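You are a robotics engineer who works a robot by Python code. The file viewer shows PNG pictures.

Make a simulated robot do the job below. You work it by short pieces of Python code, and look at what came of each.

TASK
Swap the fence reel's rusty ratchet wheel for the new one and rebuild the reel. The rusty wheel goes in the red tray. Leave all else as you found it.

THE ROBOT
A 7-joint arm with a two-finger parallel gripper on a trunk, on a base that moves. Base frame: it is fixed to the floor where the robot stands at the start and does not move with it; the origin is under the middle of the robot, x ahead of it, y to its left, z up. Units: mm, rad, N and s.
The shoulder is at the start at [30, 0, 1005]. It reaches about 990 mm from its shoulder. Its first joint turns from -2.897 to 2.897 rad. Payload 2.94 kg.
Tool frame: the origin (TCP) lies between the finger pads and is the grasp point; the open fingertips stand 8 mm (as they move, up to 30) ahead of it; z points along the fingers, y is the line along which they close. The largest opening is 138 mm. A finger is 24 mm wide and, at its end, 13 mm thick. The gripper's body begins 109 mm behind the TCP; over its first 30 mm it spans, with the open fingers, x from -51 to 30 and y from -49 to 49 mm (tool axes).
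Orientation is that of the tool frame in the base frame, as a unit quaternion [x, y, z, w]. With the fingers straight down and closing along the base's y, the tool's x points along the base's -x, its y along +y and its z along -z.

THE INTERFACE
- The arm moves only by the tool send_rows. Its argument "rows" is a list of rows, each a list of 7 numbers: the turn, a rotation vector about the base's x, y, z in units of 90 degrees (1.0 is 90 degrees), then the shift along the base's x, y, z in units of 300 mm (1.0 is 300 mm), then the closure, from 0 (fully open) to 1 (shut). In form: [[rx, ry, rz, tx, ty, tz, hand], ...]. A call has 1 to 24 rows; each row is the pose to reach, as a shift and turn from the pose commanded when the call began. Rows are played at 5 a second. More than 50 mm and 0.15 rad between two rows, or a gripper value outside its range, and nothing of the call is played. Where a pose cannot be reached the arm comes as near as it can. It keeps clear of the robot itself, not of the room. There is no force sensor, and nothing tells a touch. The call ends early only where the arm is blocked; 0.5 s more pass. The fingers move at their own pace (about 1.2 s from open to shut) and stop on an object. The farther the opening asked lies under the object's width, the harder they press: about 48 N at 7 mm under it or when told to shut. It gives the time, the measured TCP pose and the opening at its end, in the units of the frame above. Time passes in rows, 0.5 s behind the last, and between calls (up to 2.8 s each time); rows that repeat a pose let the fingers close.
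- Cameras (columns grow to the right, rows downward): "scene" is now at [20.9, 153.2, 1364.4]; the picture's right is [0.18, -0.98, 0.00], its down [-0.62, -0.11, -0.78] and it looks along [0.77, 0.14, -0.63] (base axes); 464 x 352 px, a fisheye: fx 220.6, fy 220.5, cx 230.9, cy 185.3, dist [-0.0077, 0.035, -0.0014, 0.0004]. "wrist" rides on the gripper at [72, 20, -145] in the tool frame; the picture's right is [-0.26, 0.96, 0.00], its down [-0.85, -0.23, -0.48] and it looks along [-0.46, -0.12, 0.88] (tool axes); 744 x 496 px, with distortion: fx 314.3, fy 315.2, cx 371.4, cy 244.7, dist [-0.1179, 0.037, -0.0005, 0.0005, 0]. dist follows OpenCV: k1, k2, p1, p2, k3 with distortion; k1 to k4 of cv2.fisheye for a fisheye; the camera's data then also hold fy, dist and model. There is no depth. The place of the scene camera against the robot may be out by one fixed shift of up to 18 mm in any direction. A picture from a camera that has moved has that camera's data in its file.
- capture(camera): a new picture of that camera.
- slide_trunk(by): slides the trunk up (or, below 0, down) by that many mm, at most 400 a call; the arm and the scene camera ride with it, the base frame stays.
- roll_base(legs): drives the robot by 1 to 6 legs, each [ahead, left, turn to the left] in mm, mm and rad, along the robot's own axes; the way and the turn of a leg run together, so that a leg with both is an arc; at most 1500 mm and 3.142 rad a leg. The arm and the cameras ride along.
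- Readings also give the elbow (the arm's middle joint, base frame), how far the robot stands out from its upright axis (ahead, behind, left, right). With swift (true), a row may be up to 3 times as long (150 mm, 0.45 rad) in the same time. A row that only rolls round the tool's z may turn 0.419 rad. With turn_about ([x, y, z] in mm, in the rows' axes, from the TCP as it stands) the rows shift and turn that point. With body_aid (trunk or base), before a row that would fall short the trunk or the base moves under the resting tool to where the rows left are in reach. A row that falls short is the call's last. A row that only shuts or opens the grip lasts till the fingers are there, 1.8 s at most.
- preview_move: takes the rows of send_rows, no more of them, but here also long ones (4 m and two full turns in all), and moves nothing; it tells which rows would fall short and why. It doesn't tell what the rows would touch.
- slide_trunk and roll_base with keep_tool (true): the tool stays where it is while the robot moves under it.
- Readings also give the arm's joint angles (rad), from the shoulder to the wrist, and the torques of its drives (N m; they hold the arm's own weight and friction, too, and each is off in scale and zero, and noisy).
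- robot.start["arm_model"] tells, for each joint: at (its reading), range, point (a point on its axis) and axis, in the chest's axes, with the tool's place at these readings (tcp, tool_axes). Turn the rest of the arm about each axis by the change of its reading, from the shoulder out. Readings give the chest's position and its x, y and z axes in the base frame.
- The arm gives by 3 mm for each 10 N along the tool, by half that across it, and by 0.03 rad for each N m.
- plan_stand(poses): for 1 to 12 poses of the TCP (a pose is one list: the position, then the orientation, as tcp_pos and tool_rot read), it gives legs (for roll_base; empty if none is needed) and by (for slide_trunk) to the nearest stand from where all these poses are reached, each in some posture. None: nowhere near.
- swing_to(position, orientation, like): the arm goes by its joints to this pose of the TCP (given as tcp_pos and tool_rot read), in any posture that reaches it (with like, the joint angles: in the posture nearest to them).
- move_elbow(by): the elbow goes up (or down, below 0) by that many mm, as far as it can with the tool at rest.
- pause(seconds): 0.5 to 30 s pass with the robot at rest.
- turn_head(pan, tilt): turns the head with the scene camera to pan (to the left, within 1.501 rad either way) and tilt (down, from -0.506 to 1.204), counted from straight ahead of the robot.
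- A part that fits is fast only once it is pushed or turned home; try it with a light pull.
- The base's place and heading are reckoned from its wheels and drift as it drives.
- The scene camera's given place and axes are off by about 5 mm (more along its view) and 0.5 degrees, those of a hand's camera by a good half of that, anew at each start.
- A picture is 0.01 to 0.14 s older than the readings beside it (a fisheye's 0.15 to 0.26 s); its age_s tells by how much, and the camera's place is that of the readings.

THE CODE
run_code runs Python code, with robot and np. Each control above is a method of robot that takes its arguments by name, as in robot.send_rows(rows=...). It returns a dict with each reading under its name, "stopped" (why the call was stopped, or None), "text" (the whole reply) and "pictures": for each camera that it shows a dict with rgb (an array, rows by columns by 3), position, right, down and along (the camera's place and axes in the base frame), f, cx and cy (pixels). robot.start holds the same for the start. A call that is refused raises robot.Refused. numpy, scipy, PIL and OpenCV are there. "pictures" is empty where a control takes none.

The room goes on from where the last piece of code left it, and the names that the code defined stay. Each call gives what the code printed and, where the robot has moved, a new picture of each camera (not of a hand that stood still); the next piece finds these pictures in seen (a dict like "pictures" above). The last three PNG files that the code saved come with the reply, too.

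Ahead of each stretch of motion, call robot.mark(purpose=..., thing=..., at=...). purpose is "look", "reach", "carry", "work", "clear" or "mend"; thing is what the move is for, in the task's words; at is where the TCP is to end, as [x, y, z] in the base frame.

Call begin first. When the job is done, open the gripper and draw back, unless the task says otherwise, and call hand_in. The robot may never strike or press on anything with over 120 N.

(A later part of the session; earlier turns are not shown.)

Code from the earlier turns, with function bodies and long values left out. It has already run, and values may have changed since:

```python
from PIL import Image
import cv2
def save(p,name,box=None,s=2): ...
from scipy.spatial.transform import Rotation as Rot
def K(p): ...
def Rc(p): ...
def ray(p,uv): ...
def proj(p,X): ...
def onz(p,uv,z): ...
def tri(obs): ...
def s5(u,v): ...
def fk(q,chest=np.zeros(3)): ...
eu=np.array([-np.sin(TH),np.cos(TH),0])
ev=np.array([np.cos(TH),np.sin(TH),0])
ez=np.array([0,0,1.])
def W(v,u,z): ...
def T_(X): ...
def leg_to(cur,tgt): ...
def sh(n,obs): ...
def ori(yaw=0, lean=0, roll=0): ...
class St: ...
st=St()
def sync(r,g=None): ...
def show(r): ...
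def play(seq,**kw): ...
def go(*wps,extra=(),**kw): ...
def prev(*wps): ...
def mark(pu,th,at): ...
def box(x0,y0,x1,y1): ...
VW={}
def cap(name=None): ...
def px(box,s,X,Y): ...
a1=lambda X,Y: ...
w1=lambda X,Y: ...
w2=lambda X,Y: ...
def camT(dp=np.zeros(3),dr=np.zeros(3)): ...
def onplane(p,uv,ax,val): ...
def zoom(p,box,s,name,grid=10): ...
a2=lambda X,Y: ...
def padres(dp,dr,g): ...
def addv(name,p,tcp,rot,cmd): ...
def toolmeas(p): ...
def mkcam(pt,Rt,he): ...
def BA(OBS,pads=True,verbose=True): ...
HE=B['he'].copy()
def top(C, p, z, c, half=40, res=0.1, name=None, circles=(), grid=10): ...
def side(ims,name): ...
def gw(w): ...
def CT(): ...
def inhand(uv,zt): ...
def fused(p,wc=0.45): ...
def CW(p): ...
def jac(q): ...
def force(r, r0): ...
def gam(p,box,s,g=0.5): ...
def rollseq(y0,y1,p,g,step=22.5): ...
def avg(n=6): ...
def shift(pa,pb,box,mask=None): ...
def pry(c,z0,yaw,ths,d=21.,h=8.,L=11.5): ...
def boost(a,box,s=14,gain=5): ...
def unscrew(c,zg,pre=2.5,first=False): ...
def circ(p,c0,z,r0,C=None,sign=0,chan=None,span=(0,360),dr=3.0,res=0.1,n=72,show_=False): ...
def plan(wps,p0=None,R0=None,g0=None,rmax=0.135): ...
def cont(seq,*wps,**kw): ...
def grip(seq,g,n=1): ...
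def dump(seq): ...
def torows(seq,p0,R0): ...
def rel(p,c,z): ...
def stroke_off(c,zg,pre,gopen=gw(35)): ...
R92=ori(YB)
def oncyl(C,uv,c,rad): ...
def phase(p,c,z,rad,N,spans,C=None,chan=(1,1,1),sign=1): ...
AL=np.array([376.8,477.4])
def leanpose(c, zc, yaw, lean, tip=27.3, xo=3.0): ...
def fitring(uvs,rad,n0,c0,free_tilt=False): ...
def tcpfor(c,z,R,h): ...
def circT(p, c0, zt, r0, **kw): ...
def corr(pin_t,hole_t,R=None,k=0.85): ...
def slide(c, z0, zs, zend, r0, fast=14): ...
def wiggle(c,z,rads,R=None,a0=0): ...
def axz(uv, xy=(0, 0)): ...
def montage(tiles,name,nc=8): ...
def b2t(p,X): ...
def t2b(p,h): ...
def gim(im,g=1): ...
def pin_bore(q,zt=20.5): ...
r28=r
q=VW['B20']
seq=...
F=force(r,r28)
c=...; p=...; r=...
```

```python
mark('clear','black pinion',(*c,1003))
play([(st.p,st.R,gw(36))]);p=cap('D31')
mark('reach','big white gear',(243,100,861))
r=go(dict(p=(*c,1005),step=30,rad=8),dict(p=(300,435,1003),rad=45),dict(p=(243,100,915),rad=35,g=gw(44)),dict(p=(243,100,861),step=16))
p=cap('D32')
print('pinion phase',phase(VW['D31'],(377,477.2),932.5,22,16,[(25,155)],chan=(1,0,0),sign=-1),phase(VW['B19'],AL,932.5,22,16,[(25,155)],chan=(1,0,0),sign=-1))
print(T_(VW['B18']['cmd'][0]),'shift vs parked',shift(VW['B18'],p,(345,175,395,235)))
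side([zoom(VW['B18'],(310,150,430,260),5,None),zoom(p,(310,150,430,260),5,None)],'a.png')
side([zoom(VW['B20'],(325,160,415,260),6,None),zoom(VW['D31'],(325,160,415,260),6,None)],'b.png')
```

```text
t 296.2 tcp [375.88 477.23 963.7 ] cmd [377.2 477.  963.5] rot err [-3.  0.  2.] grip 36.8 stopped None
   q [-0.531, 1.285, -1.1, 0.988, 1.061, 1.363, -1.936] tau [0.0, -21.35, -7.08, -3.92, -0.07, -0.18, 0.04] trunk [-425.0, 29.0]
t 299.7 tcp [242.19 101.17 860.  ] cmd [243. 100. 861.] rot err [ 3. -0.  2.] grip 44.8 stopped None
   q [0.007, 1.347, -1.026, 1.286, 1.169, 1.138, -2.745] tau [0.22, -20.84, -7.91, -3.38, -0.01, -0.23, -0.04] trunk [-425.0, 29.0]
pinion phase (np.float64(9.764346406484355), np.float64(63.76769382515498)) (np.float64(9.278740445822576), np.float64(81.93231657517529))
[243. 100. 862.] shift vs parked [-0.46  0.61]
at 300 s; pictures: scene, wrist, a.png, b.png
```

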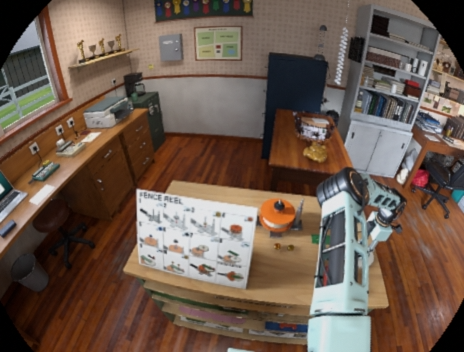

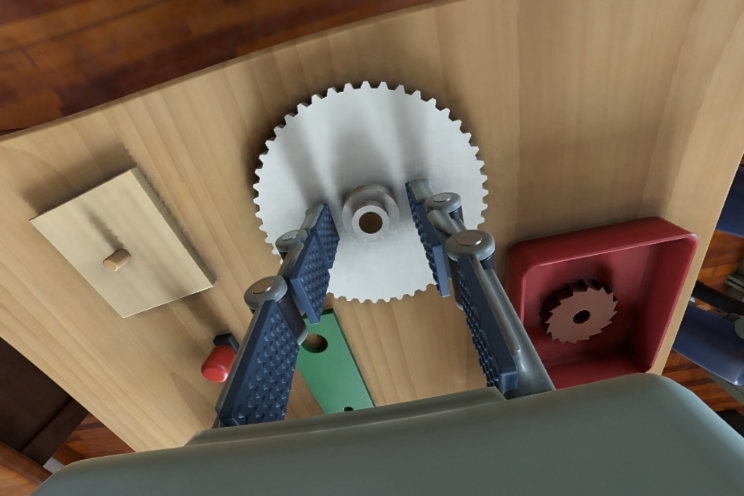

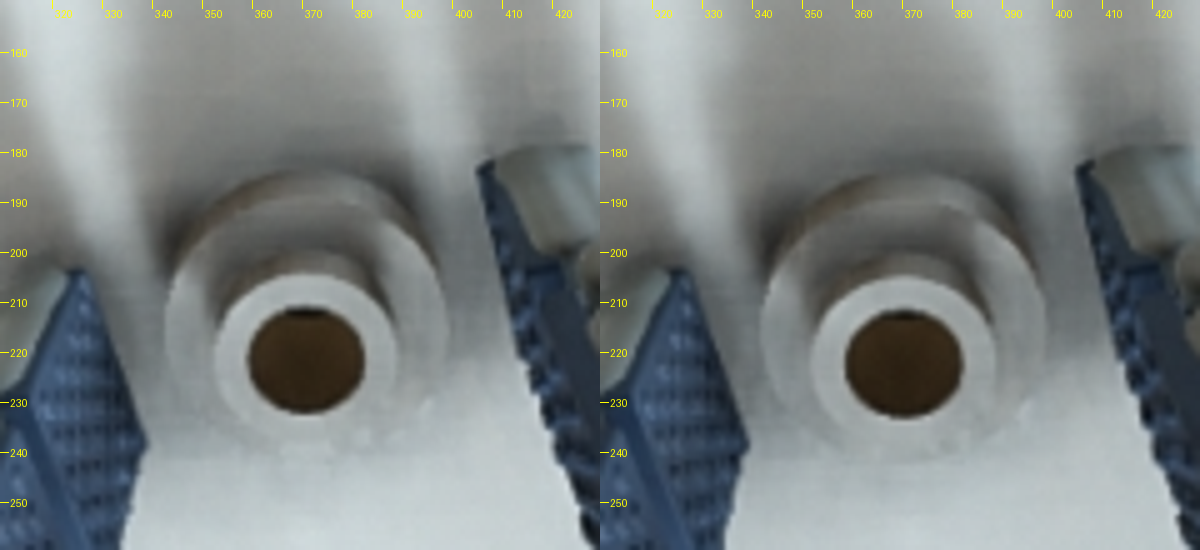

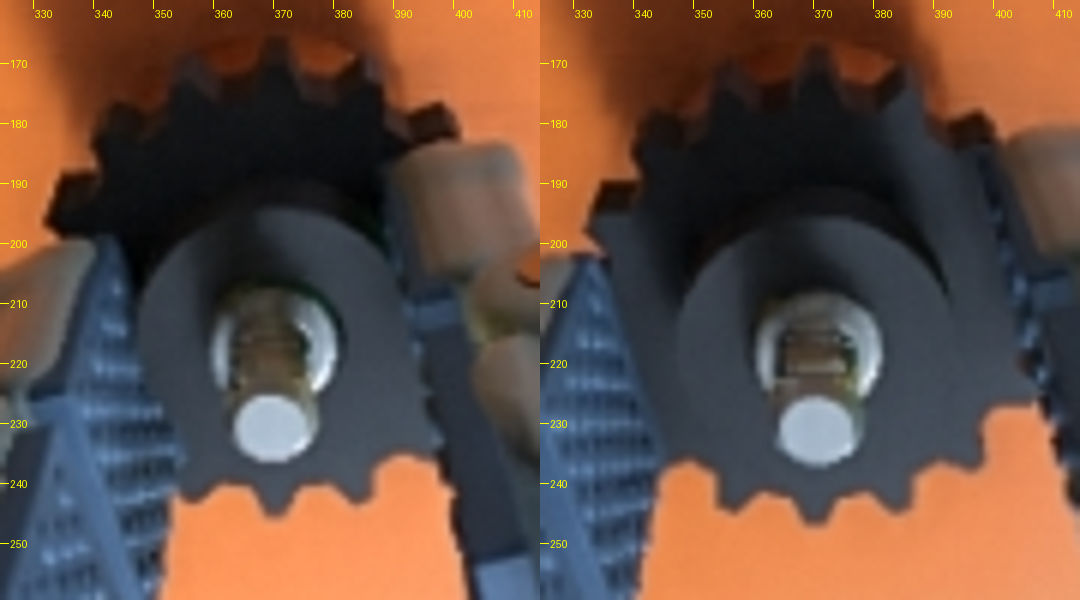

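```python
play([(st.p,st.R,1.0)]);p=cap('D33')
def gear_bore(q,zt=11.7): return circT(q,(0,0),zt,6.3,dr=2.2,chan=(-1,-1,-1))
for n in ['B17','D33']:
    b=gear_bore(VW[n]);print(n,np.round(b[0],2),round(b[1],2),round(b[2],2),T_(VW[n]['cmd'][0]))
h=gear_bore(p)[0];off=st.R.apply([h[0],h[1],0]);off=np.array([off@ev,off@eu]);print('off',off)
assert np.linalg.norm(off)<2.5
c=tuple(np.array([380.2,387.4])-off*0.6)
mark('carry','big white gear',(*c,964))
r=go(dict(p=(243,100,915),step=26,rad=30),dict(p=(325,265,1038),rad=50),dict(p=(*c,1033),rad=4),dict(p=(*c,1028),step=5));r34=r
p=cap('D34')
print('part',shift(VW['B17'],p,(345,195,395,240)))
b=gear_bore(p);print(np.round(b[0],2),round(b[1],2))
side([zoom(VW['B17'],(320,170,420,360),5,None),zoom(p,(320,170,420,360),5,None)],'a.png')
```

```text
t 300.5 tcp [242.19 101.17 860.4 ] cmd [243. 100. 861.] rot err [ 4. -2.  2.] grip 32.0 stopped None
   q [0.007, 1.346, -1.025, 1.288, 1.169, 1.136, -2.745] tau [0.78, -19.95, -7.92, -3.34, -0.01, -0.24, 0.02] trunk [-425.0, 29.0]
B17 [ 0.02 -0.03 11.7 ] 6.3 0.01 [ 379.8  387.4 1028. ]
D33 [ 1.01  0.15 11.7 ] 6.24 0.0 [243. 100. 861.]
off [-0.12 -1.02]
t 303.3 tcp [ 381.22  388.31 1027.6 ] cmd [ 380.27  388.01 1028.  ] rot err [ 2.  1. -0.] grip 32.0 stopped None
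   q [-0.391, 1.216, -1.162, 0.942, 1.045, 1.473, -2.053] tau [0.56, -22.44, -6.69, -5.18, -0.03, -0.26, -0.02] trunk [-425.0, 29.0]
part [-0.15 -1.59]
[ 0.99  0.14 11.7 ] 6.2
at 303 s; pictures: scene, wrist, a.png
```

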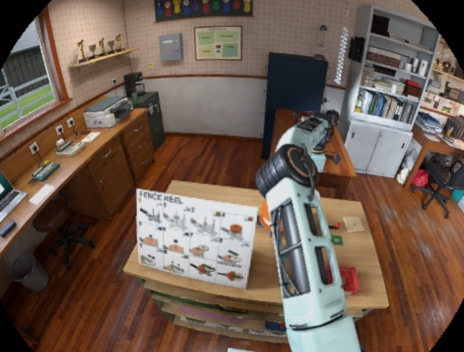

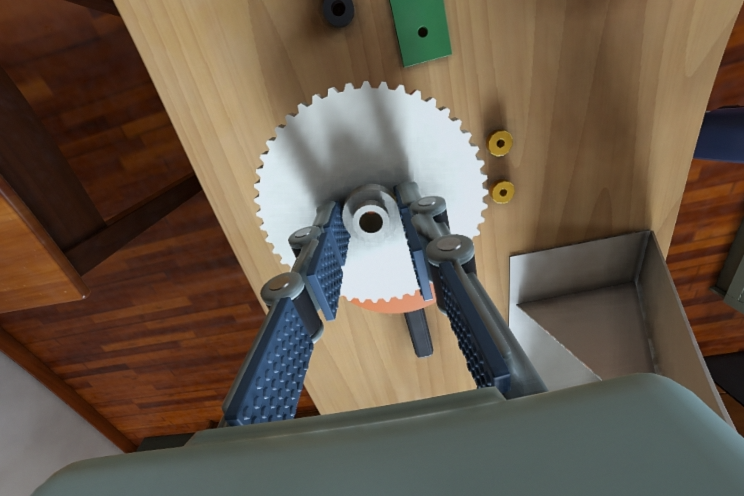

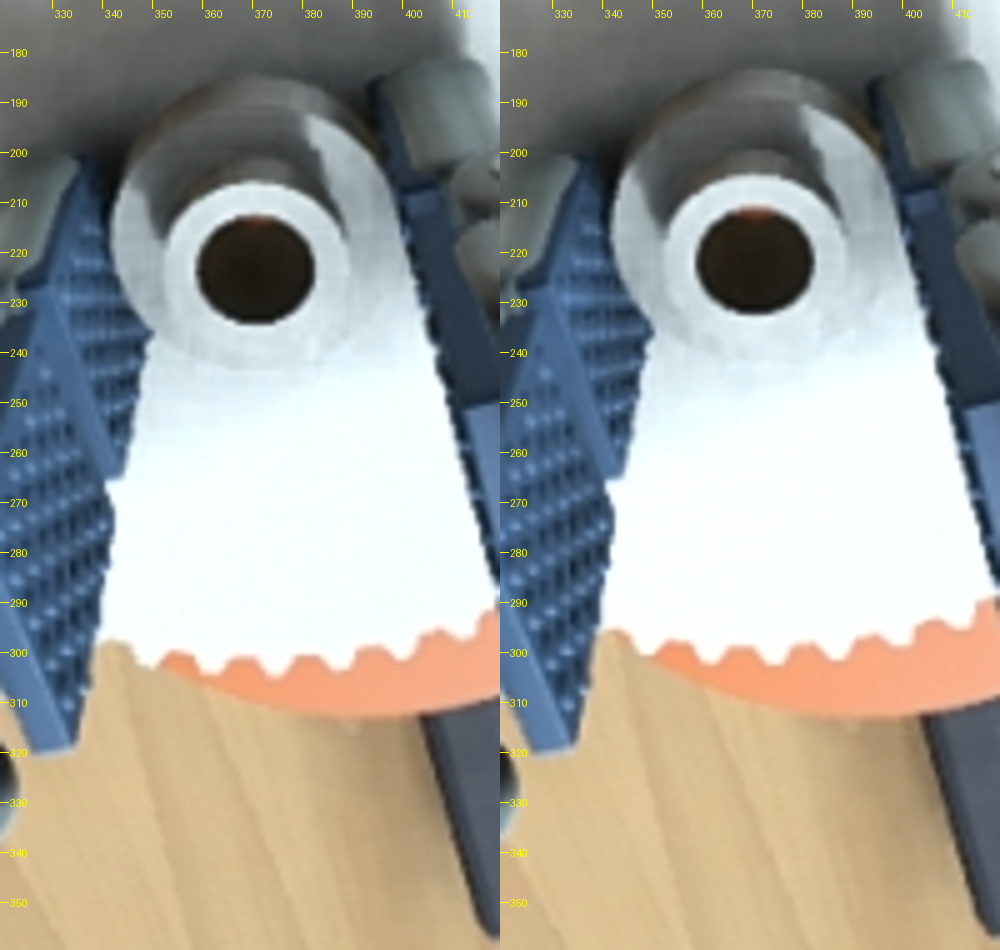

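```python
from scipy.ndimage import map_coordinates
C0=mkcam(W(0,0,0),ori(0),HE)
def tproj(h):  # tool-frame points -> pixels
    return proj(C0,W(0,0,0)+ori(0).apply(h))
def blur(p,s=0.7): return cv2.GaussianBlur(p['rgb'].astype('f4'),(0,0),s)
def samp(a,uv): return np.stack([map_coordinates(a[...,k],[uv[:,1],uv[:,0]],order=1) for k in range(3)],-1)
def rigid(pa,pb,H,tilt=False,chan=(2,)):
    a=samp(blur(pa),tproj(H))[:,chan];b=blur(pb)
    def f(x):
        Rr=Rot.from_rotvec([x[6]/75 if tilt else 0,x[7]/75 if tilt else 0,x[3]/75]);cz=np.array([0,0,H[:,2].mean()])
        return (samp(b,tproj(Rr.apply(H-cz)+cz+x[:3]))[:,chan]*x[4]+x[5]-a).ravel()
    x=np.array([0,0,0,0,1.,0,0,0])+1e-3
    for it in range(12):
        r0=f(x);J=np.stack([(f(x+e)-f(x-e))/(2*e.sum()) for e in np.diag([.1,.1,.1,.1,.01,1,.1,.1])],1)
        w=1/np.sqrt(1+(r0/10)**2);x=x-np.linalg.lstsq(J*w[:,None],r0*w,rcond=1e-6)[0]
    return np.round(x,2),np.round(np.median(np.abs(r0)),1)
def ring(r0,r1,z,spans,dr=0.4,da=0.4):
    th=np.radians(np.concatenate([np.arange(a,b,da) for a,b in spans]));rr=np.arange(r0,r1,dr)
    T,Rr=np.meshgrid(th,rr);return np.stack([Rr*np.cos(T),Rr*np.sin(T),np.full(T.shape,z)],-1).reshape(-1,3)
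Hg=ring(64,73,31.2,[(-110,110),(160,200)])
im=Image.fromarray(VW['B17']['rgb']).copy();px=im.load()
for u_,v_ in tproj(Hg)[::23]: px[int(u_),int(v_)]=(255,0,0)
im.save('a.png')
print('gear',rigid(VW['B17'],VW['D34'],Hg))
print('gear+sleeve',rigid(VW['B17'],VW['D34'],np.r_[Hg,ring(5,8,11.7,[(0,360)],0.2,2)],tilt=True))
print('B16->B17',rigid(VW['B16'],VW['B17'],np.r_[Hg,ring(5,8,11.7,[(0,360)],0.2,2)][:len(Hg)]))
for nm,box in [('flange',(365,306,402,318)),('handle',(405,335,438,362)),('nuts',(485,128,518,208)),('crank',(318,3,358,32))]:
    print(nm,shift(VW['B17'],VW['D34'],box))
C=CW(VW['D34'])
for X in [(376,550,899.5),(374,640,835),(245,440,832)]:
    uv=proj(C,W(*X));print(uv,proj(C,W(*X)+ev)-uv,proj(C,W(*X)+eu)-uv,proj(C,W(*X)+ez)-uv)
print(T_(fused(VW['B17'])[0]),T_(fused(VW['D34'])[0]))
```

```text
gear (array([ 0.41,  0.02,  1.52,  0.25,  1.01, -1.81,  0.  ,  0.  ]), np.float64(1.7))
gear+sleeve (array([ 0.38,  0.02,  1.52,  0.22,  1.  , -1.84, -0.13,  0.49]), np.float64(1.7))
B16->B17 (array([-0.01, -0.03, -0.03, -0.  ,  0.97, -5.36,  0.  ,  0.  ]), np.float64(5.5))
flange [0.05 0.06]
handle [-0.08 -0.5 ]
nuts [0.19 0.01]
crank [ 0.44 -0.33]
[408.1  309.13] [-0.89  0.17] [0.15 0.68] [0.09 0.6 ]
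[415.36 326.73] [-0.69  0.12] [0.11 0.51] [0.08 0.49]
[501.09 170.3 ] [-0.89  0.18] [0.04 0.87] [0.33 0.25]
[ 380.15  387.71 1027.82] [ 380.58  387.78 1027.64]
at 303 s; pictures: a.png
```

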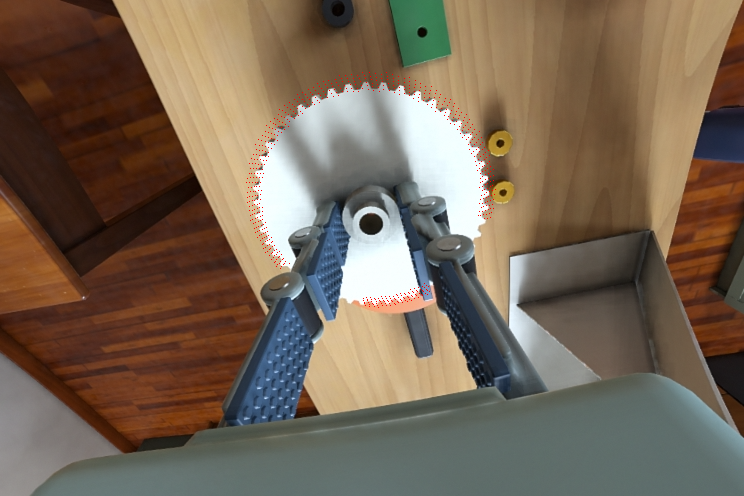

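```python
c=(380.15,388.2)
r=go(dict(p=(*c,1021),step=4),dict(p=(*c,1013),step=5),dict(p=(*c,1006),step=2.5));F=force(r,r34);print('F',F);r35=r
p=cap('D35')
if F[2]<3.5 and r['tcp_pos'][2]<1008.8:
    r=go(dict(p=(*c,978.5),step=10));print(force(r,r34));p=cap('D36');r36=r
side([zoom(VW['B16'],(335,190,425,340),6,None),zoom(p,(335,190,425,340),6,None)],'a.png')
```

```text
t 305.0 tcp [ 378.51  388.55 1006.4 ] cmd [ 380.15  388.2  1006.  ] rot err [ 2.  1. -0.] grip 32.0 stopped None
   q [-0.4, 1.234, -1.141, 0.972, 1.049, 1.431, -2.065] tau [0.67, -21.9, -7.01, -5.34, -0.12, -0.17, 0.03] trunk [-425.0, 29.0]
F [0.28 0.22 0.36]
t 306.2 tcp [380.02 388.16 981.  ] cmd [380.15 388.2  978.5 ] rot err [ 2.  1. -0.] grip 32.0 stopped None
   q [-0.396, 1.262, -1.114, 0.984, 1.054, 1.388, -2.07] tau [-1.3, -21.26, -5.84, -5.5, 0.34, 0.02, 0.07] trunk [-425.0, 29.0]
[ 0.2  -2.2   1.79]
at 306 s; pictures: scene, wrist, a.png
```

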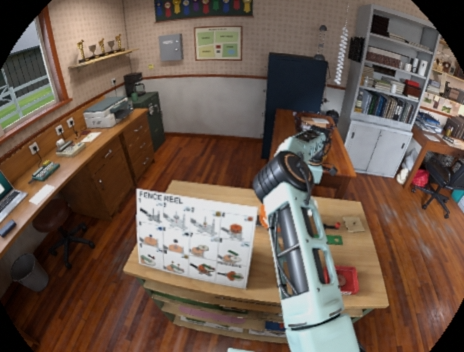

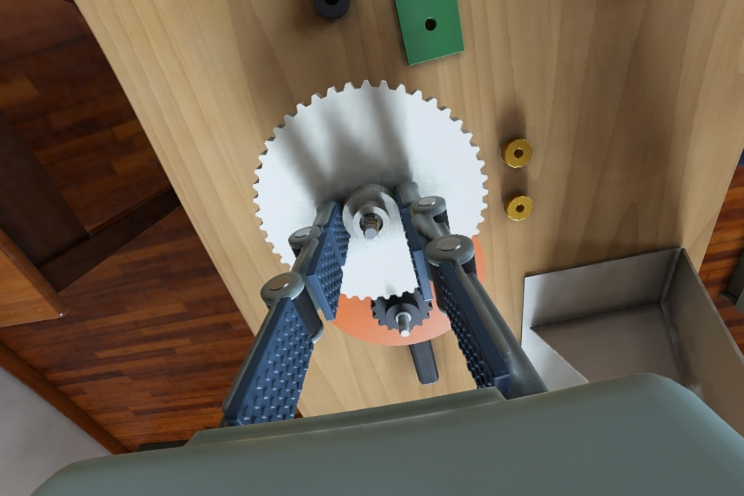

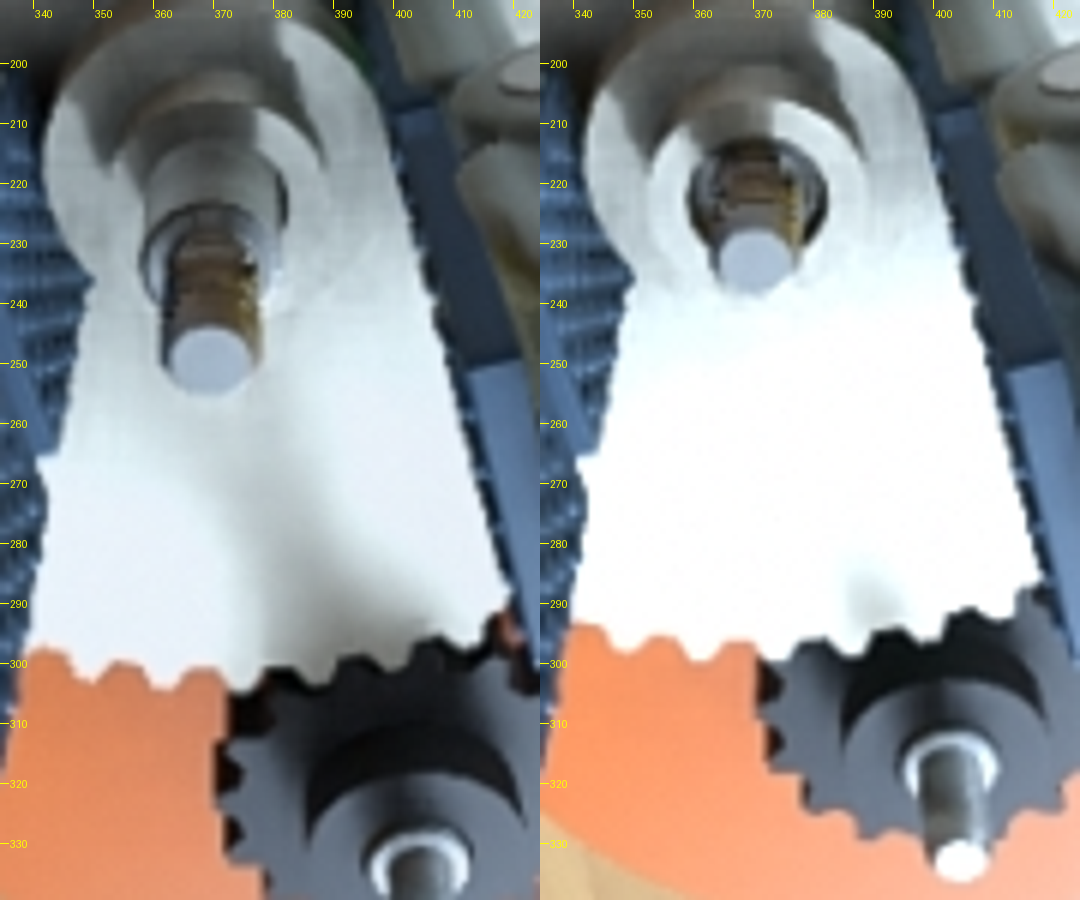

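```python
Hs=np.r_[Hg,ring(8.5,11,11.7,[(-60,60)],0.2,2)]
Hg2=ring(64,73,31.2,[(-110,110),(185,200)])
for n in ['D34','D35','D36']:
    print(n,rigid(VW['B17'],VW[n],Hg2,tilt=True),T_(toolmeas(VW[n])[0]))
for n in ['B15','B16','D36']:
    q=VW[n];pt=T_(fused(q)[0])
    pr=circ(q,(380,387.4),979.5,3.1,dr=1.5,chan=None);pl=circ(q,(377,477.2),960.9,3.1,dr=1.5,chan=(1,1,1))
    zg=933 if n!='D36' else pt[2]-32.7
    print(n,pt,'R',np.round(pr[0],2),round(pr[1],2),'L',np.round(pl[0],2),round(pl[1],2),'pinion',phase(q,pl[0],932.5,22,16,[(-20,160)],chan=(1,0,0),sign=-1),'gear',phase(q,pr[0],zg,68,48,[(170,370)],chan=(0,0,1)))
side([top(CW(VW[n]),VW[n],z,(378,457),(35,30),0.1,None) for n,z in [('B16',933),('D36',932.5)]],'a.png')
```

```text
D34 (array([ 0.4 ,  0.  ,  1.46,  0.22,  1.  , -1.84, -0.21,  0.53]), np.float64(1.5)) [ 380.83  387.6  1027.35]
D35 (array([ 0.36, -0.02,  1.61,  0.22,  1.  ,  7.18, -0.28,  0.57]), np.float64(3.5)) [ 379.1   388.44 1006.07]
D36 (array([ 0.72,  0.06,  1.02,  0.32,  1.  , -2.21, -0.14,  3.77]), np.float64(4.0)) [380.03 388.03 980.98]
B15 [ 379.7   388.03 1012.26] R [380.55 387.35] 3.17 L [376.58 476.76] 3.07 pinion (np.float64(7.927485845706956), np.float64(38.70244277562988)) gear (np.float64(3.4040971315719166), np.float64(57.721730699056245))
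B16 [379.5  387.18 963.91] R [380.37 387.42] 3.05 L [376.64 476.24] 2.97 pinion (np.float64(8.477194056287672), np.float64(18.458027123977953)) gear (np.float64(3.6621322850559377), np.float64(60.53248420335695))
D36 [380.08 388.11 979.87] R [380.51 388.02] 3.08 L [376.84 476.86] 3.06 pinion (np.float64(8.737763098794675), np.float64(24.19157317269309)) gear (np.float64(3.8823630910789455), np.float64(63.49254567756751))
at 306 s; pictures: a.png
```

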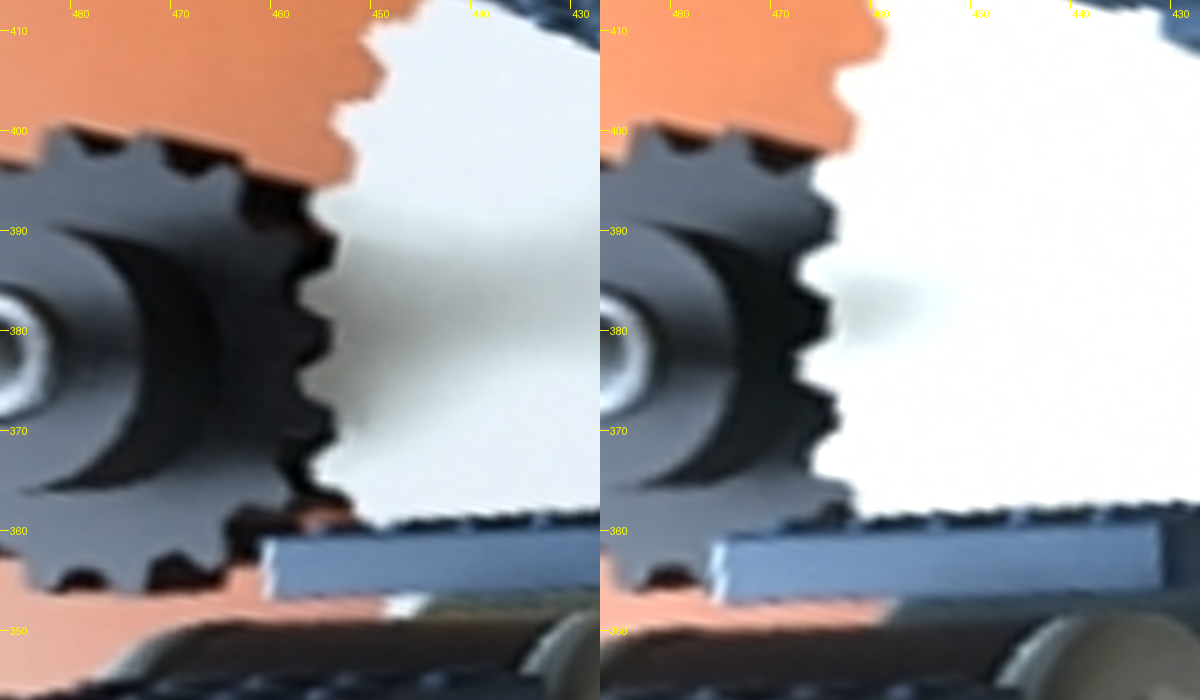

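```python
c=(380.3,387.4)
r=go(dict(p=(*c,977),step=1.5),dict(p=(*c,971),step=2.5));F=force(r,r34);print('F',F)
p=cap('D37');print(rigid(VW['B17'],p,Hg2,tilt=True),T_(toolmeas(p)[0]))
if F[2]<4 and T_(toolmeas(p)[0])[2]<974:
    r=go(dict(p=(*c,965.3),step=2.5));print(force(r,r34));p=cap('D38');print(rigid(VW['B17'],p,Hg2,tilt=True),T_(toolmeas(p)[0]))
side([zoom(VW['B16'],(335,190,425,340),6,None),zoom(p,(335,190,425,340),6,None)],'a.png')
```

```text
t 307.6 tcp [380.18 388.4  970.9 ] cmd [380.3 387.4 971. ] rot err [ 2.  1. -0.] grip 32.0 stopped None
   q [-0.396, 1.272, -1.105, 0.99, 1.058, 1.372, -2.073] tau [0.51, -22.51, -6.48, -4.62, -0.04, -0.23, 0.05] trunk [-425.0, 29.0]
F [ 0.34 -0.02  0.1 ]
(array([ 0.59,  0.01,  1.27,  0.34,  0.98,  7.22, -0.2 ,  3.26]), np.float64(5.2)) [380.09 388.02 970.69]
t 308.4 tcp [380.8  386.89 965.9 ] cmd [380.3 387.4 965.3] rot err [ 2.  1. -0.] grip 32.0 stopped None
   q [-0.394, 1.278, -1.1, 0.991, 1.059, 1.363, -2.073] tau [0.44, -22.09, -6.98, -4.46, -0.03, -0.31, 0.01] trunk [-425.0, 29.0]
[0.11 0.2  0.52]
(array([ 0.59,  0.  ,  1.28,  0.34,  0.99,  7.7 , -0.22,  3.25]), np.float64(5.7)) [380.8  387.52 965.43]
at 308 s; pictures: scene, wrist, a.png
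```

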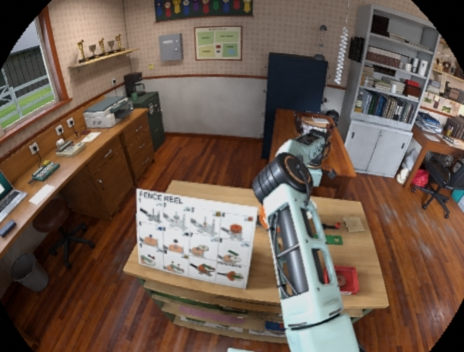

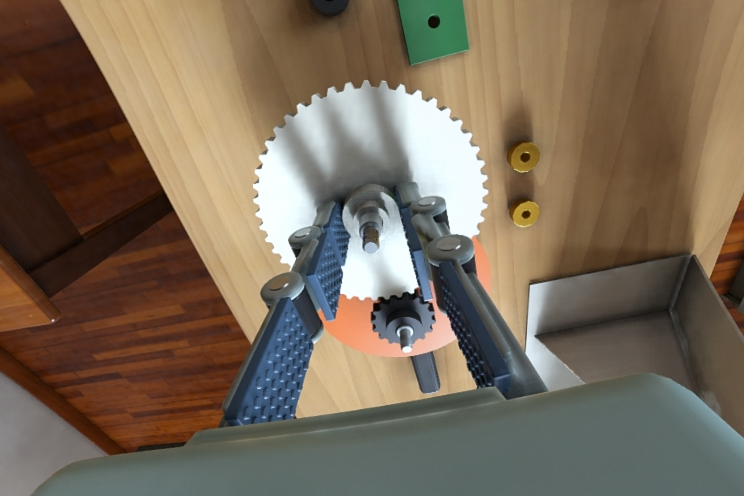

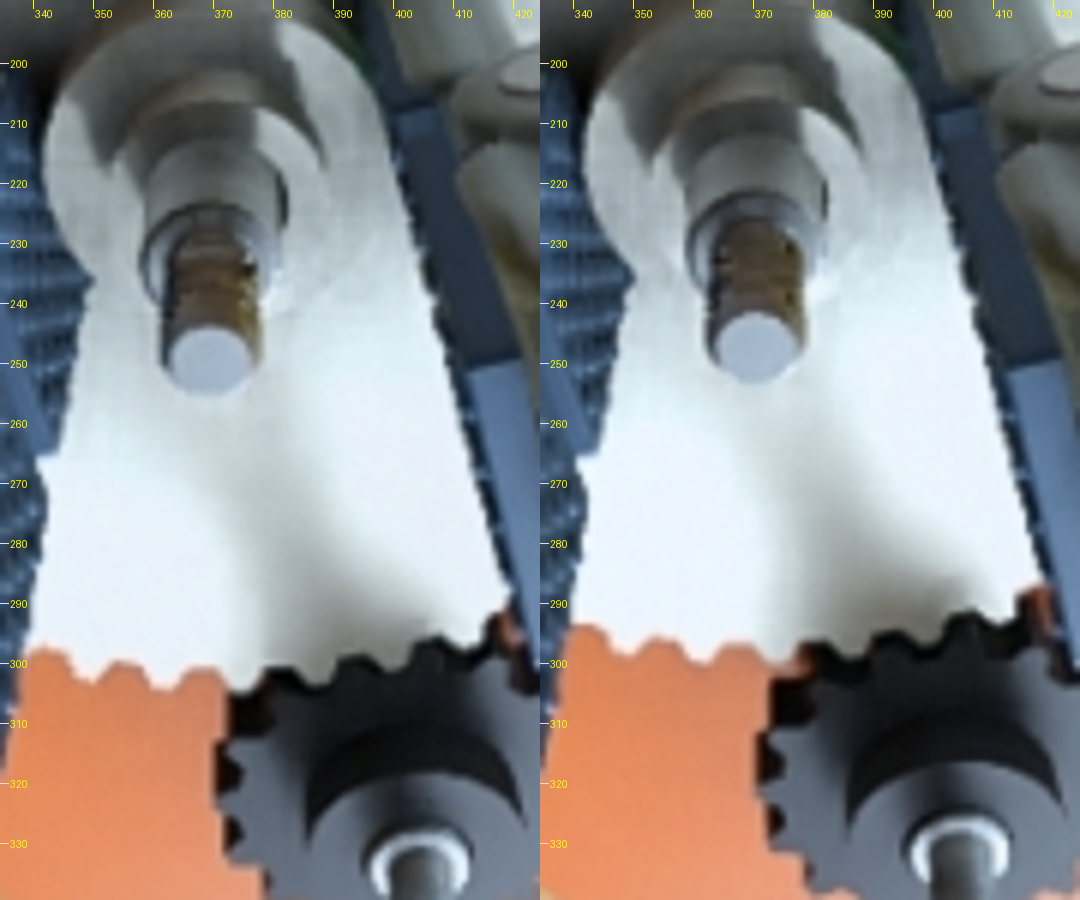

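```python
mark('clear','big white gear',(*c,1012))
play([(st.p,st.R,gw(44))]);p=cap('D39');print('gear after release',rigid(VW['B17'],p,Hg2,tilt=True),T_(toolmeas(p)[0]))
mark('reach','green bridge',(310,245,849))
r=go(dict(p=(*c,1016),step=30,rad=12),dict(p=(335,290,985),rad=45,g=gw(59)),dict(p=(310,245,895),rad=25),dict(p=(310,245,849),step=14))
p=cap('D40')
for n in ['B11','B12','B13','B14']: print(n,T_(VW[n]['cmd'][0]),VW[n]['grip'])
side([zoom(VW['B16'],(335,190,425,340),6,None),zoom(VW['D39'],(335,190,425,340),6,None)],'a.png')
side([zoom(VW['B14'],(280,60,460,340),3,None),zoom(p,(280,60,460,340),3,None)],'b.png')
```

```text
t 309.0 tcp [380.8  386.89 966.  ] cmd [380.3 387.4 965.3] rot err [ 2.  1. -0.] grip 45.0 stopped None
   q [-0.394, 1.278, -1.1, 0.99, 1.058, 1.363, -2.073] tau [0.47, -21.38, -6.65, -4.27, -0.12, -0.11, 0.05] trunk [-425.0, 29.0]
gear after release (array([ 1.04,  0.07,  1.87,  0.34,  1.  , -0.83, -0.37,  0.42]), np.float64(6.7)) [380.82 387.52 965.53]
t 311.7 tcp [308.54 245.45 849.2 ] cmd [310. 245. 849.] rot err [-2. -1. -0.] grip 59.8 stopped None
   q [-0.251, 1.372, -1.028, 1.267, 1.189, 1.129, -2.478] tau [0.56, -20.55, -7.64, -4.34, 0.01, -0.25, 0.05] trunk [-425.0, 29.0]
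B11 [ 378.35  432.4  1010.  ] 62.1
B12 [378.  432.3 972.5] 47.9
B13 [ 378.   432.3 1016. ] 47.9
B14 [310. 245. 849.] 59.5
at 312 s; pictures: scene, wrist, a.png, b.png
```

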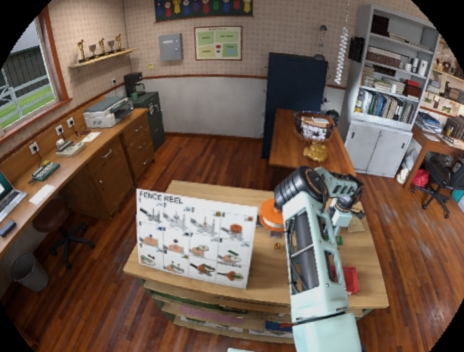

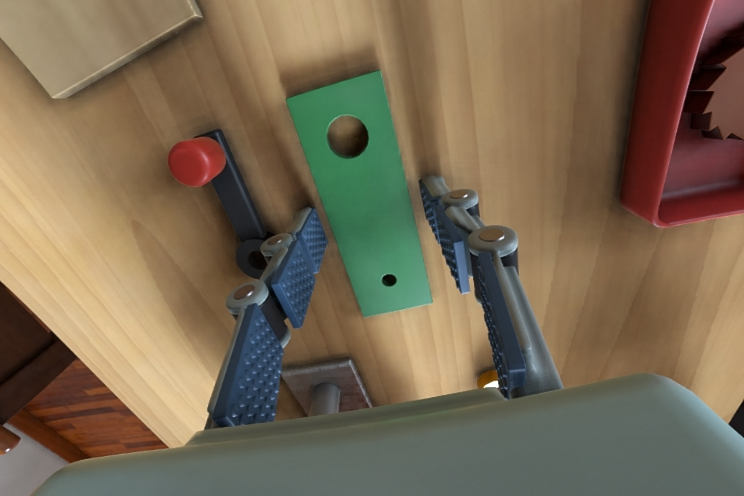

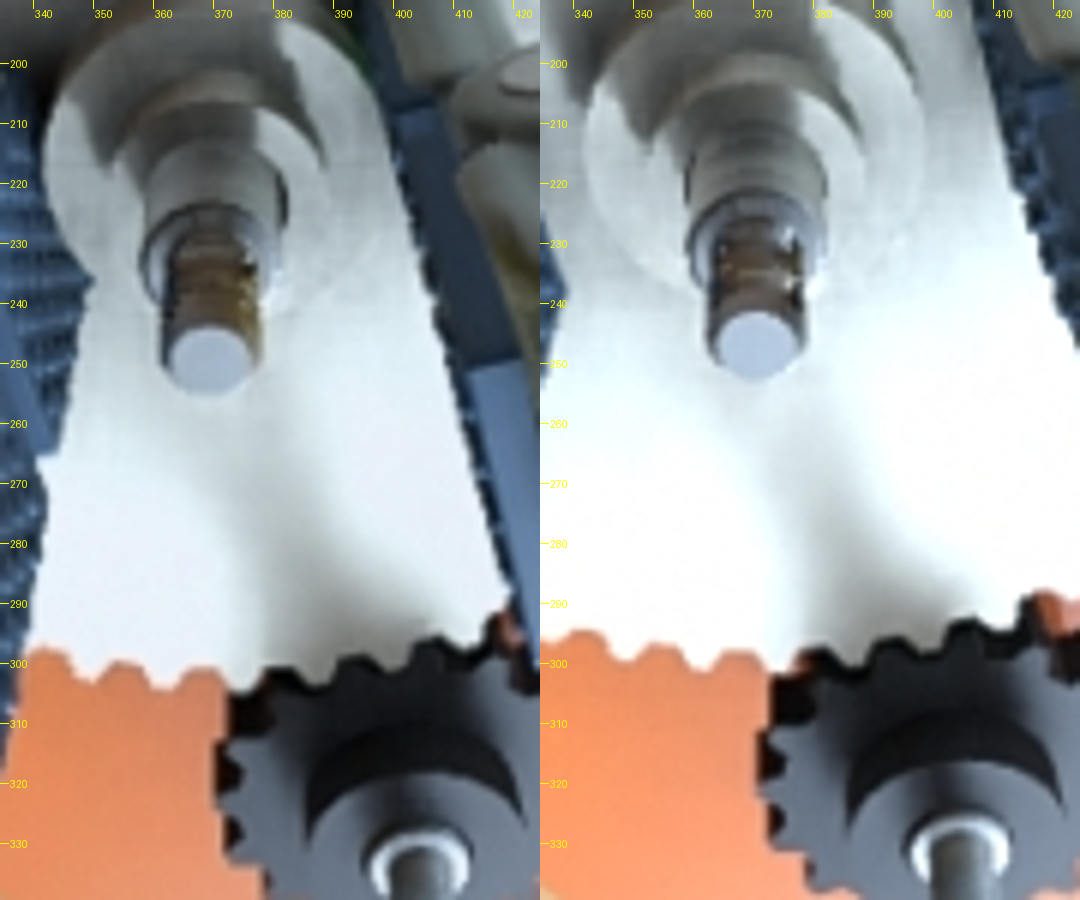

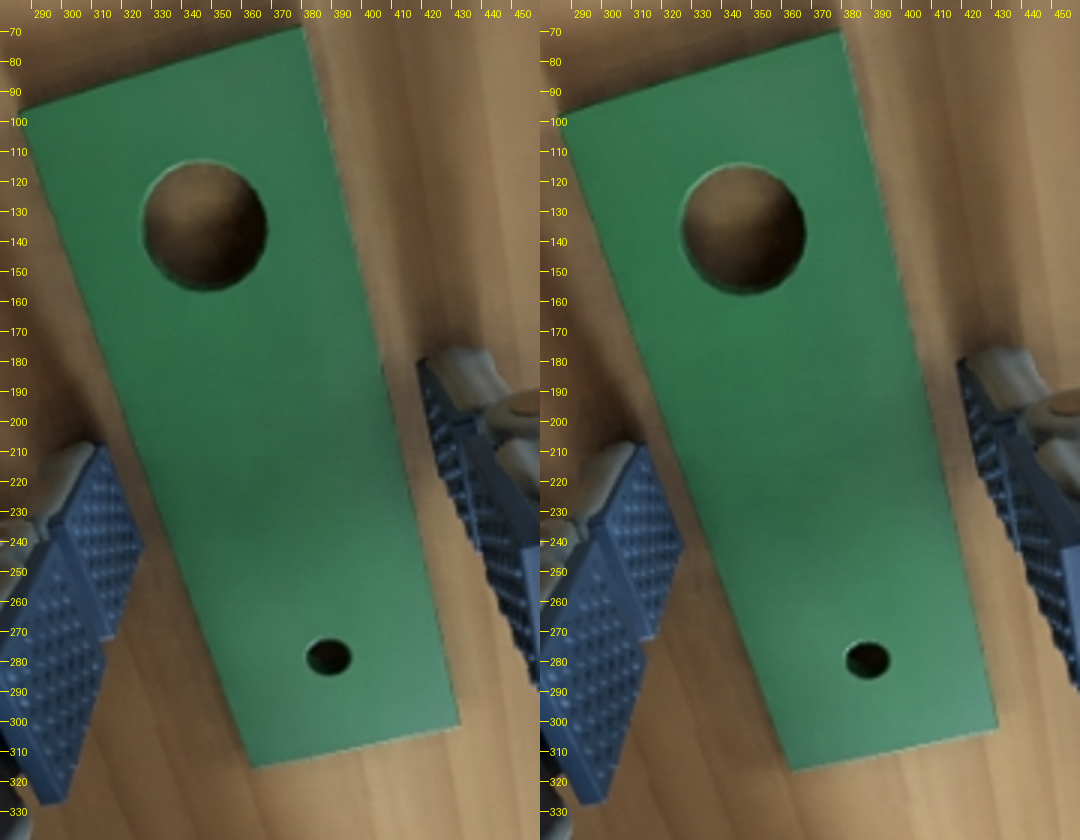

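```python
play([(st.p,st.R,1.0)]);p=cap('D41')
def bholes(q,zt=21.8):
    a=circT(q,(45,0),zt,10.6,dr=2.5,chan=(1,-1,0.3));b=circT(q,(-45,0),zt,4.5,dr=2.2,chan=(0,-1,0));return a,b
for n in ['B13','D41']:
    a,b=bholes(VW[n]);print(n,np.round(a[0],2),round(a[1],2),round(a[2],2),np.round(b[0],2),round(b[1],2),round(b[2],2))
c=(378.4,432.2)
mark('carry','green bridge',(*c,972.5))
r=go(dict(p=(308,248,992),step=34,rad=40),dict(p=(332,372,1027),rad=40),dict(p=(*c,1021),rad=4),dict(p=(*c,1016),step=5));r42=r
p=cap('D42')
a,b=bholes(p);print('D42',np.round(a[0],2),round(a[1],2),round(a[2],2),np.round(b[0],2),round(b[1],2),round(b[2],2))
side([zoom(VW['B13'],(280,60,460,340),3,None),zoom(p,(280,60,460,340),3,None)],'b.png')
```

```text
t 312.7 tcp [310.11 245.78 848.9 ] cmd [310. 245. 849.] rot err [-2. -4. -0.] grip 48.1 stopped None
   q [-0.251, 1.37, -1.026, 1.267, 1.187, 1.127, -2.477] tau [0.45, -20.32, -7.84, -3.54, -0.12, -0.22, 0.05] trunk [-425.0, 29.0]
B13 [45.74  0.52 21.8 ] 10.14 0.1 [-44.5    0.05  21.8 ] 4.49 0.1
D41 [45.78  0.41 21.8 ] 10.08 0.19 [-43.39   0.21  21.8 ] 4.54 0.09
t 315.3 tcp [ 380.95  432.51 1015.2 ] cmd [ 378.4  432.2 1016. ] rot err [-3.  0. -0.] grip 48.1 stopped None
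   q [-0.468, 1.227, -1.155, 0.967, 1.049, 1.45, -1.995] tau [0.39, -21.95, -6.8, -4.62, -0.13, -0.21, 0.01] trunk [-425.0, 29.0]
D42 [46.18  0.57 21.8 ] 10.09 0.11 [-43.63   0.18  21.8 ] 4.48 0.09
at 315 s; pictures: scene, wrist, b.png
```

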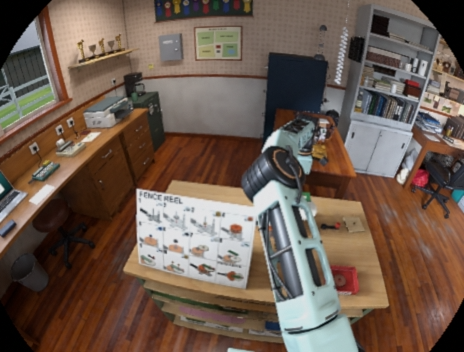

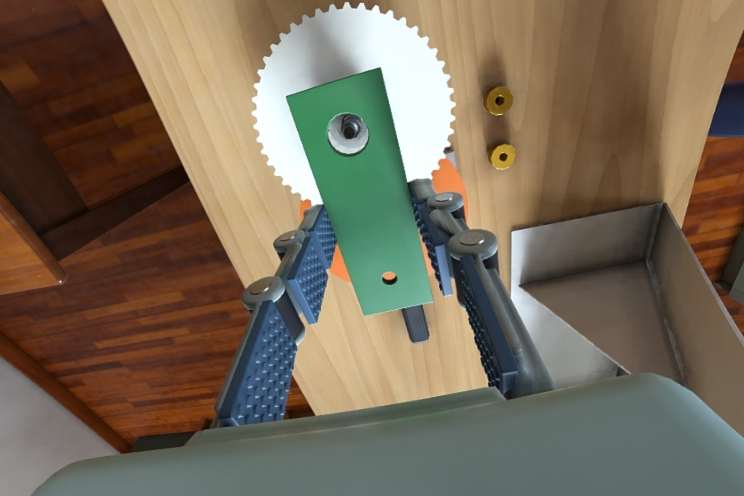

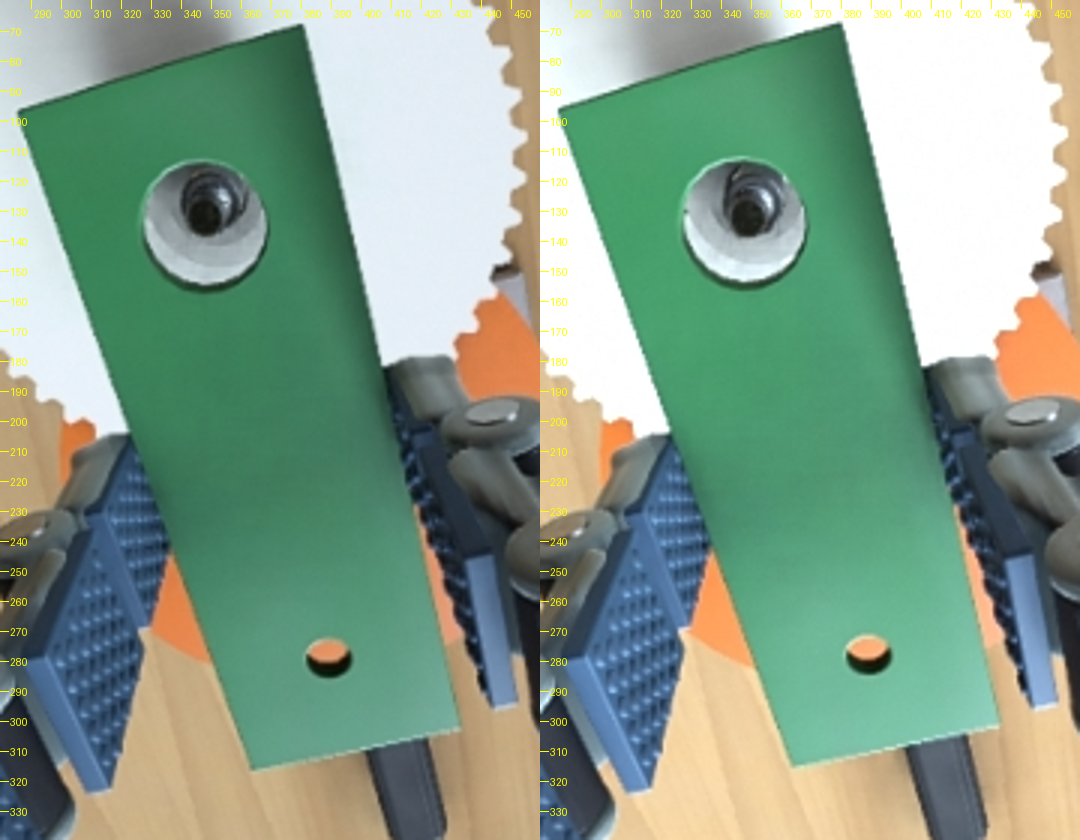

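```python
for n in ['B11','B12','B15','B16','D36','D38','D39','B13','D42']:
    q=VW[n];pt,Rt=fused(q)
    pr=circ(q,(380.3,387.5),979.5,3.1,dr=1.5,chan=None)
    s=f"{n} tool {np.round(T_(pt),2)} yawerr {np.round((Rt*R92.inv()).as_rotvec()*1000,1)} R {np.round(pr[0],2)} {pr[1]:.2f} {pr[2]:.2f}"
    if n not in('B13','D42'):
        pl=circ(q,(376.8,477),960.9,3.1,dr=1.5,chan=(1,1,1));s+=f" L {np.round(pl[0],2)} {pl[1]:.2f} d {np.round(pl[0]-pr[0],2)}"
    if n in('B12','B13','D42'):
        a,b=bholes(q if n!='B12' else VW['B13']);s+=f" holes {np.round(t2b(q,a[0]),2)} {np.round(t2b(q,b[0]),2)}"
    print(s)
print('gear rim shift',shift(VW['B13'],VW['D42'],(300,2,420,40)),'pin',shift(VW['B13'],VW['D42'],(338,118,360,140)))
side([top(CW(VW[n]),VW[n],979.5,(380.3,387.5),14,0.05,None,[(380.3,387.5,3.9)],5) for n in ['B13','D42']],'a.png')
side([top(CW(VW[n]),VW[n],950.7,(378.3,432.5),(25,60),0.1,None,[(380.3,387.5,10),(376.7,477.2,4.5)],10) for n in ['B12']],'b.png')
```

```text
B11 tool [ 378.66  432.6  1009.78] yawerr [-1.6 -1.  -0.8] R [380.28 387.02] 3.27 0.22 L [376.31 476.37] 2.99 d [-3.96 89.35]
B12 tool [377.85 432.65 973.04] yawerr [ 0.4 -3.1  0.8] R [380.67 387.47] 3.34 0.19 L [376.79 476.49] 2.99 d [-3.88 89.03] holes [379.03 386.95 951.19] [376.27 477.15 951.28]
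B15 tool [ 379.7   388.03 1012.26] yawerr [-1.8  2.9 -2.8] R [380.55 387.34] 3.18 0.21 L [376.6  476.76] 3.06 d [-3.96 89.42]
B16 tool [379.5  387.18 963.91] yawerr [-3.   2.6 -1.8] R [380.34 387.43] 3.04 0.12 L [376.64 476.24] 2.97 d [-3.7  88.81]
D36 tool [380.08 388.11 979.87] yawerr [ 1.3  1.  -1.1] R [380.5  388.03] 3.07 0.11 L [376.83 476.86] 3.07 d [-3.67 88.83]
D38 tool [380.58 387.47 965.37] yawerr [ 1.1  0.7 -0.5] R [380.89 387.42] 3.08 0.15 L [377.31 476.3 ] 2.98 d [-3.58 88.87]
D39 tool [380.59 387.47 965.43] yawerr [ 1.1  0.6 -0.5] R [380.8  387.32] 3.05 0.12 L [377.26 476.21] 3.05 d [-3.54 88.89]
B13 tool [ 377.64  432.31 1016.21] yawerr [ 0.8 -2.4  0.3] R [380.16 387.79] 3.18 0.10 holes [378.78 386.61 994.35] [376.07 476.81 994.46]
D42 tool [ 379.14  432.1  1015.65] yawerr [-0.3  1.3 -1.3] R [380.69 387.8 ] 3.28 0.14 holes [380.09 385.92 993.87] [377.47 475.69 993.82]
gear rim shift [-0.43 -1.51] pin [0.75 0.36]
at 315 s; pictures: a.png, b.png
```

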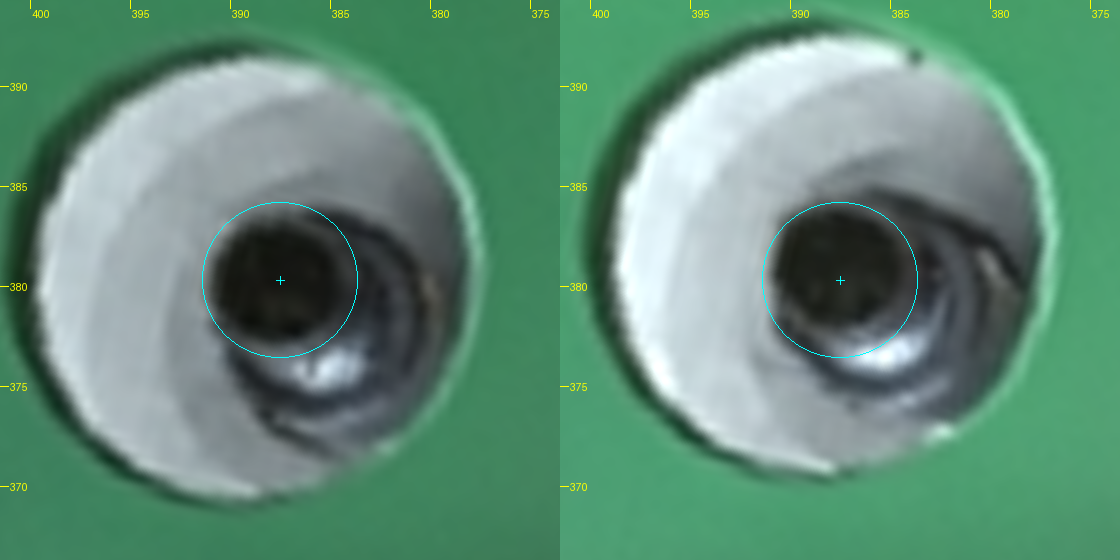

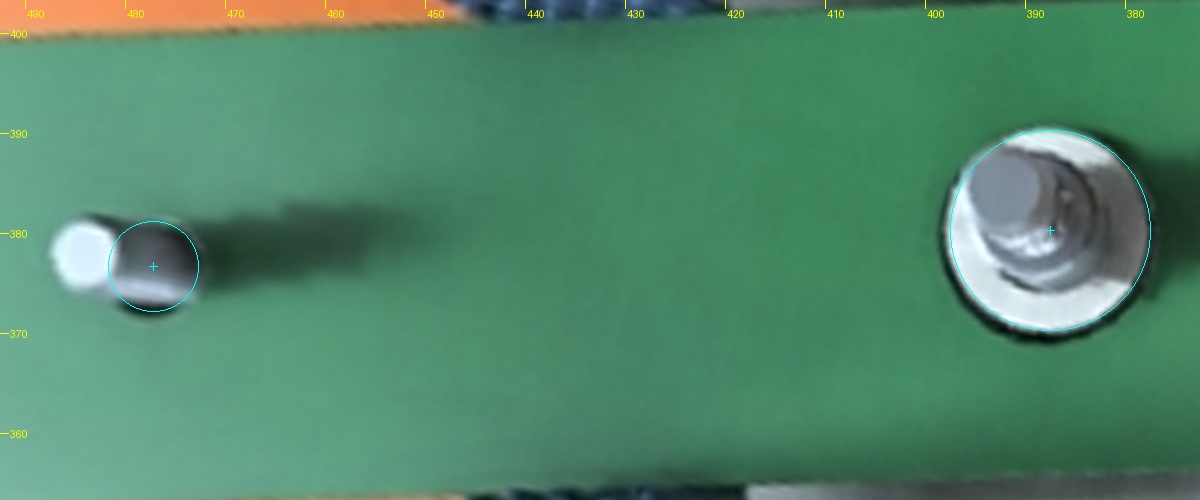

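```python
c=(378.1,433.3)
r=go(dict(p=(*c,1010),step=5),dict(p=(*c,991.5),step=7));print(force(r,r42));r43=r
p=cap('D43')
def bridge_off(q):
    pt,Rt=fused(q);pr=circ(q,(380.3,387.5),979.5,3.1,dr=1.5,chan=None);a,b=bholes(VW['D42'])
    print('tool',np.round(T_(pt),2),'R',np.round(pr[0],2),round(pr[1],2),round(pr[2],2),'hole-pin R',np.round(t2b(q,a[0])[:2]-pr[0],2),'L',np.round(t2b(q,b[0])[:2]-pr[0]-[-3.6,90],2))
    return pr[0]
cr=bridge_off(p);print(bholes(p))
zt=T_(fused(p)[0])[2]-21.8
side([top(CW(p),p,z,cr,15,0.05,None,[(*cr,r_)],5) for z,r_ in [(952.5,10),(zt,10.75)]],'a.png')
side([top(CW(p),p,z,cr+[-3.6,90],10,0.04,None,[(*(cr+[-3.6,90]),r_)],5) for z,r_ in [(959.8,3.9),(zt,4.5)]],'b.png')
```

```text
t 316.6 tcp [377.98 434.03 990.8 ] cmd [378.1 433.3 991.5] rot err [-1.  2. -0.] grip 48.1 stopped None
   q [-0.475, 1.25, -1.131, 0.991, 1.054, 1.407, -2.002] tau [0.12, -22.02, -6.61, -4.05, 0.0, -0.23, 0.01] trunk [-425.0, 29.0]
[ 0.03 -0.28  0.23]
tool [377.97 433.3  991.19] R [380.26 387.85] 3.46 0.1 hole-pin R [-1.36 -0.74] L [-0.36 -0.97]
((array([45.91,  0.07, 21.8 ]), np.float64(10.398143717248578), np.float64(0.10060683940225168)), (array([-43.4 ,   0.27,  21.8 ]), np.float64(4.618785809752521), np.float64(0.09698975201819948)))
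at 317 s; pictures: scene, wrist, a.png, b.png
```

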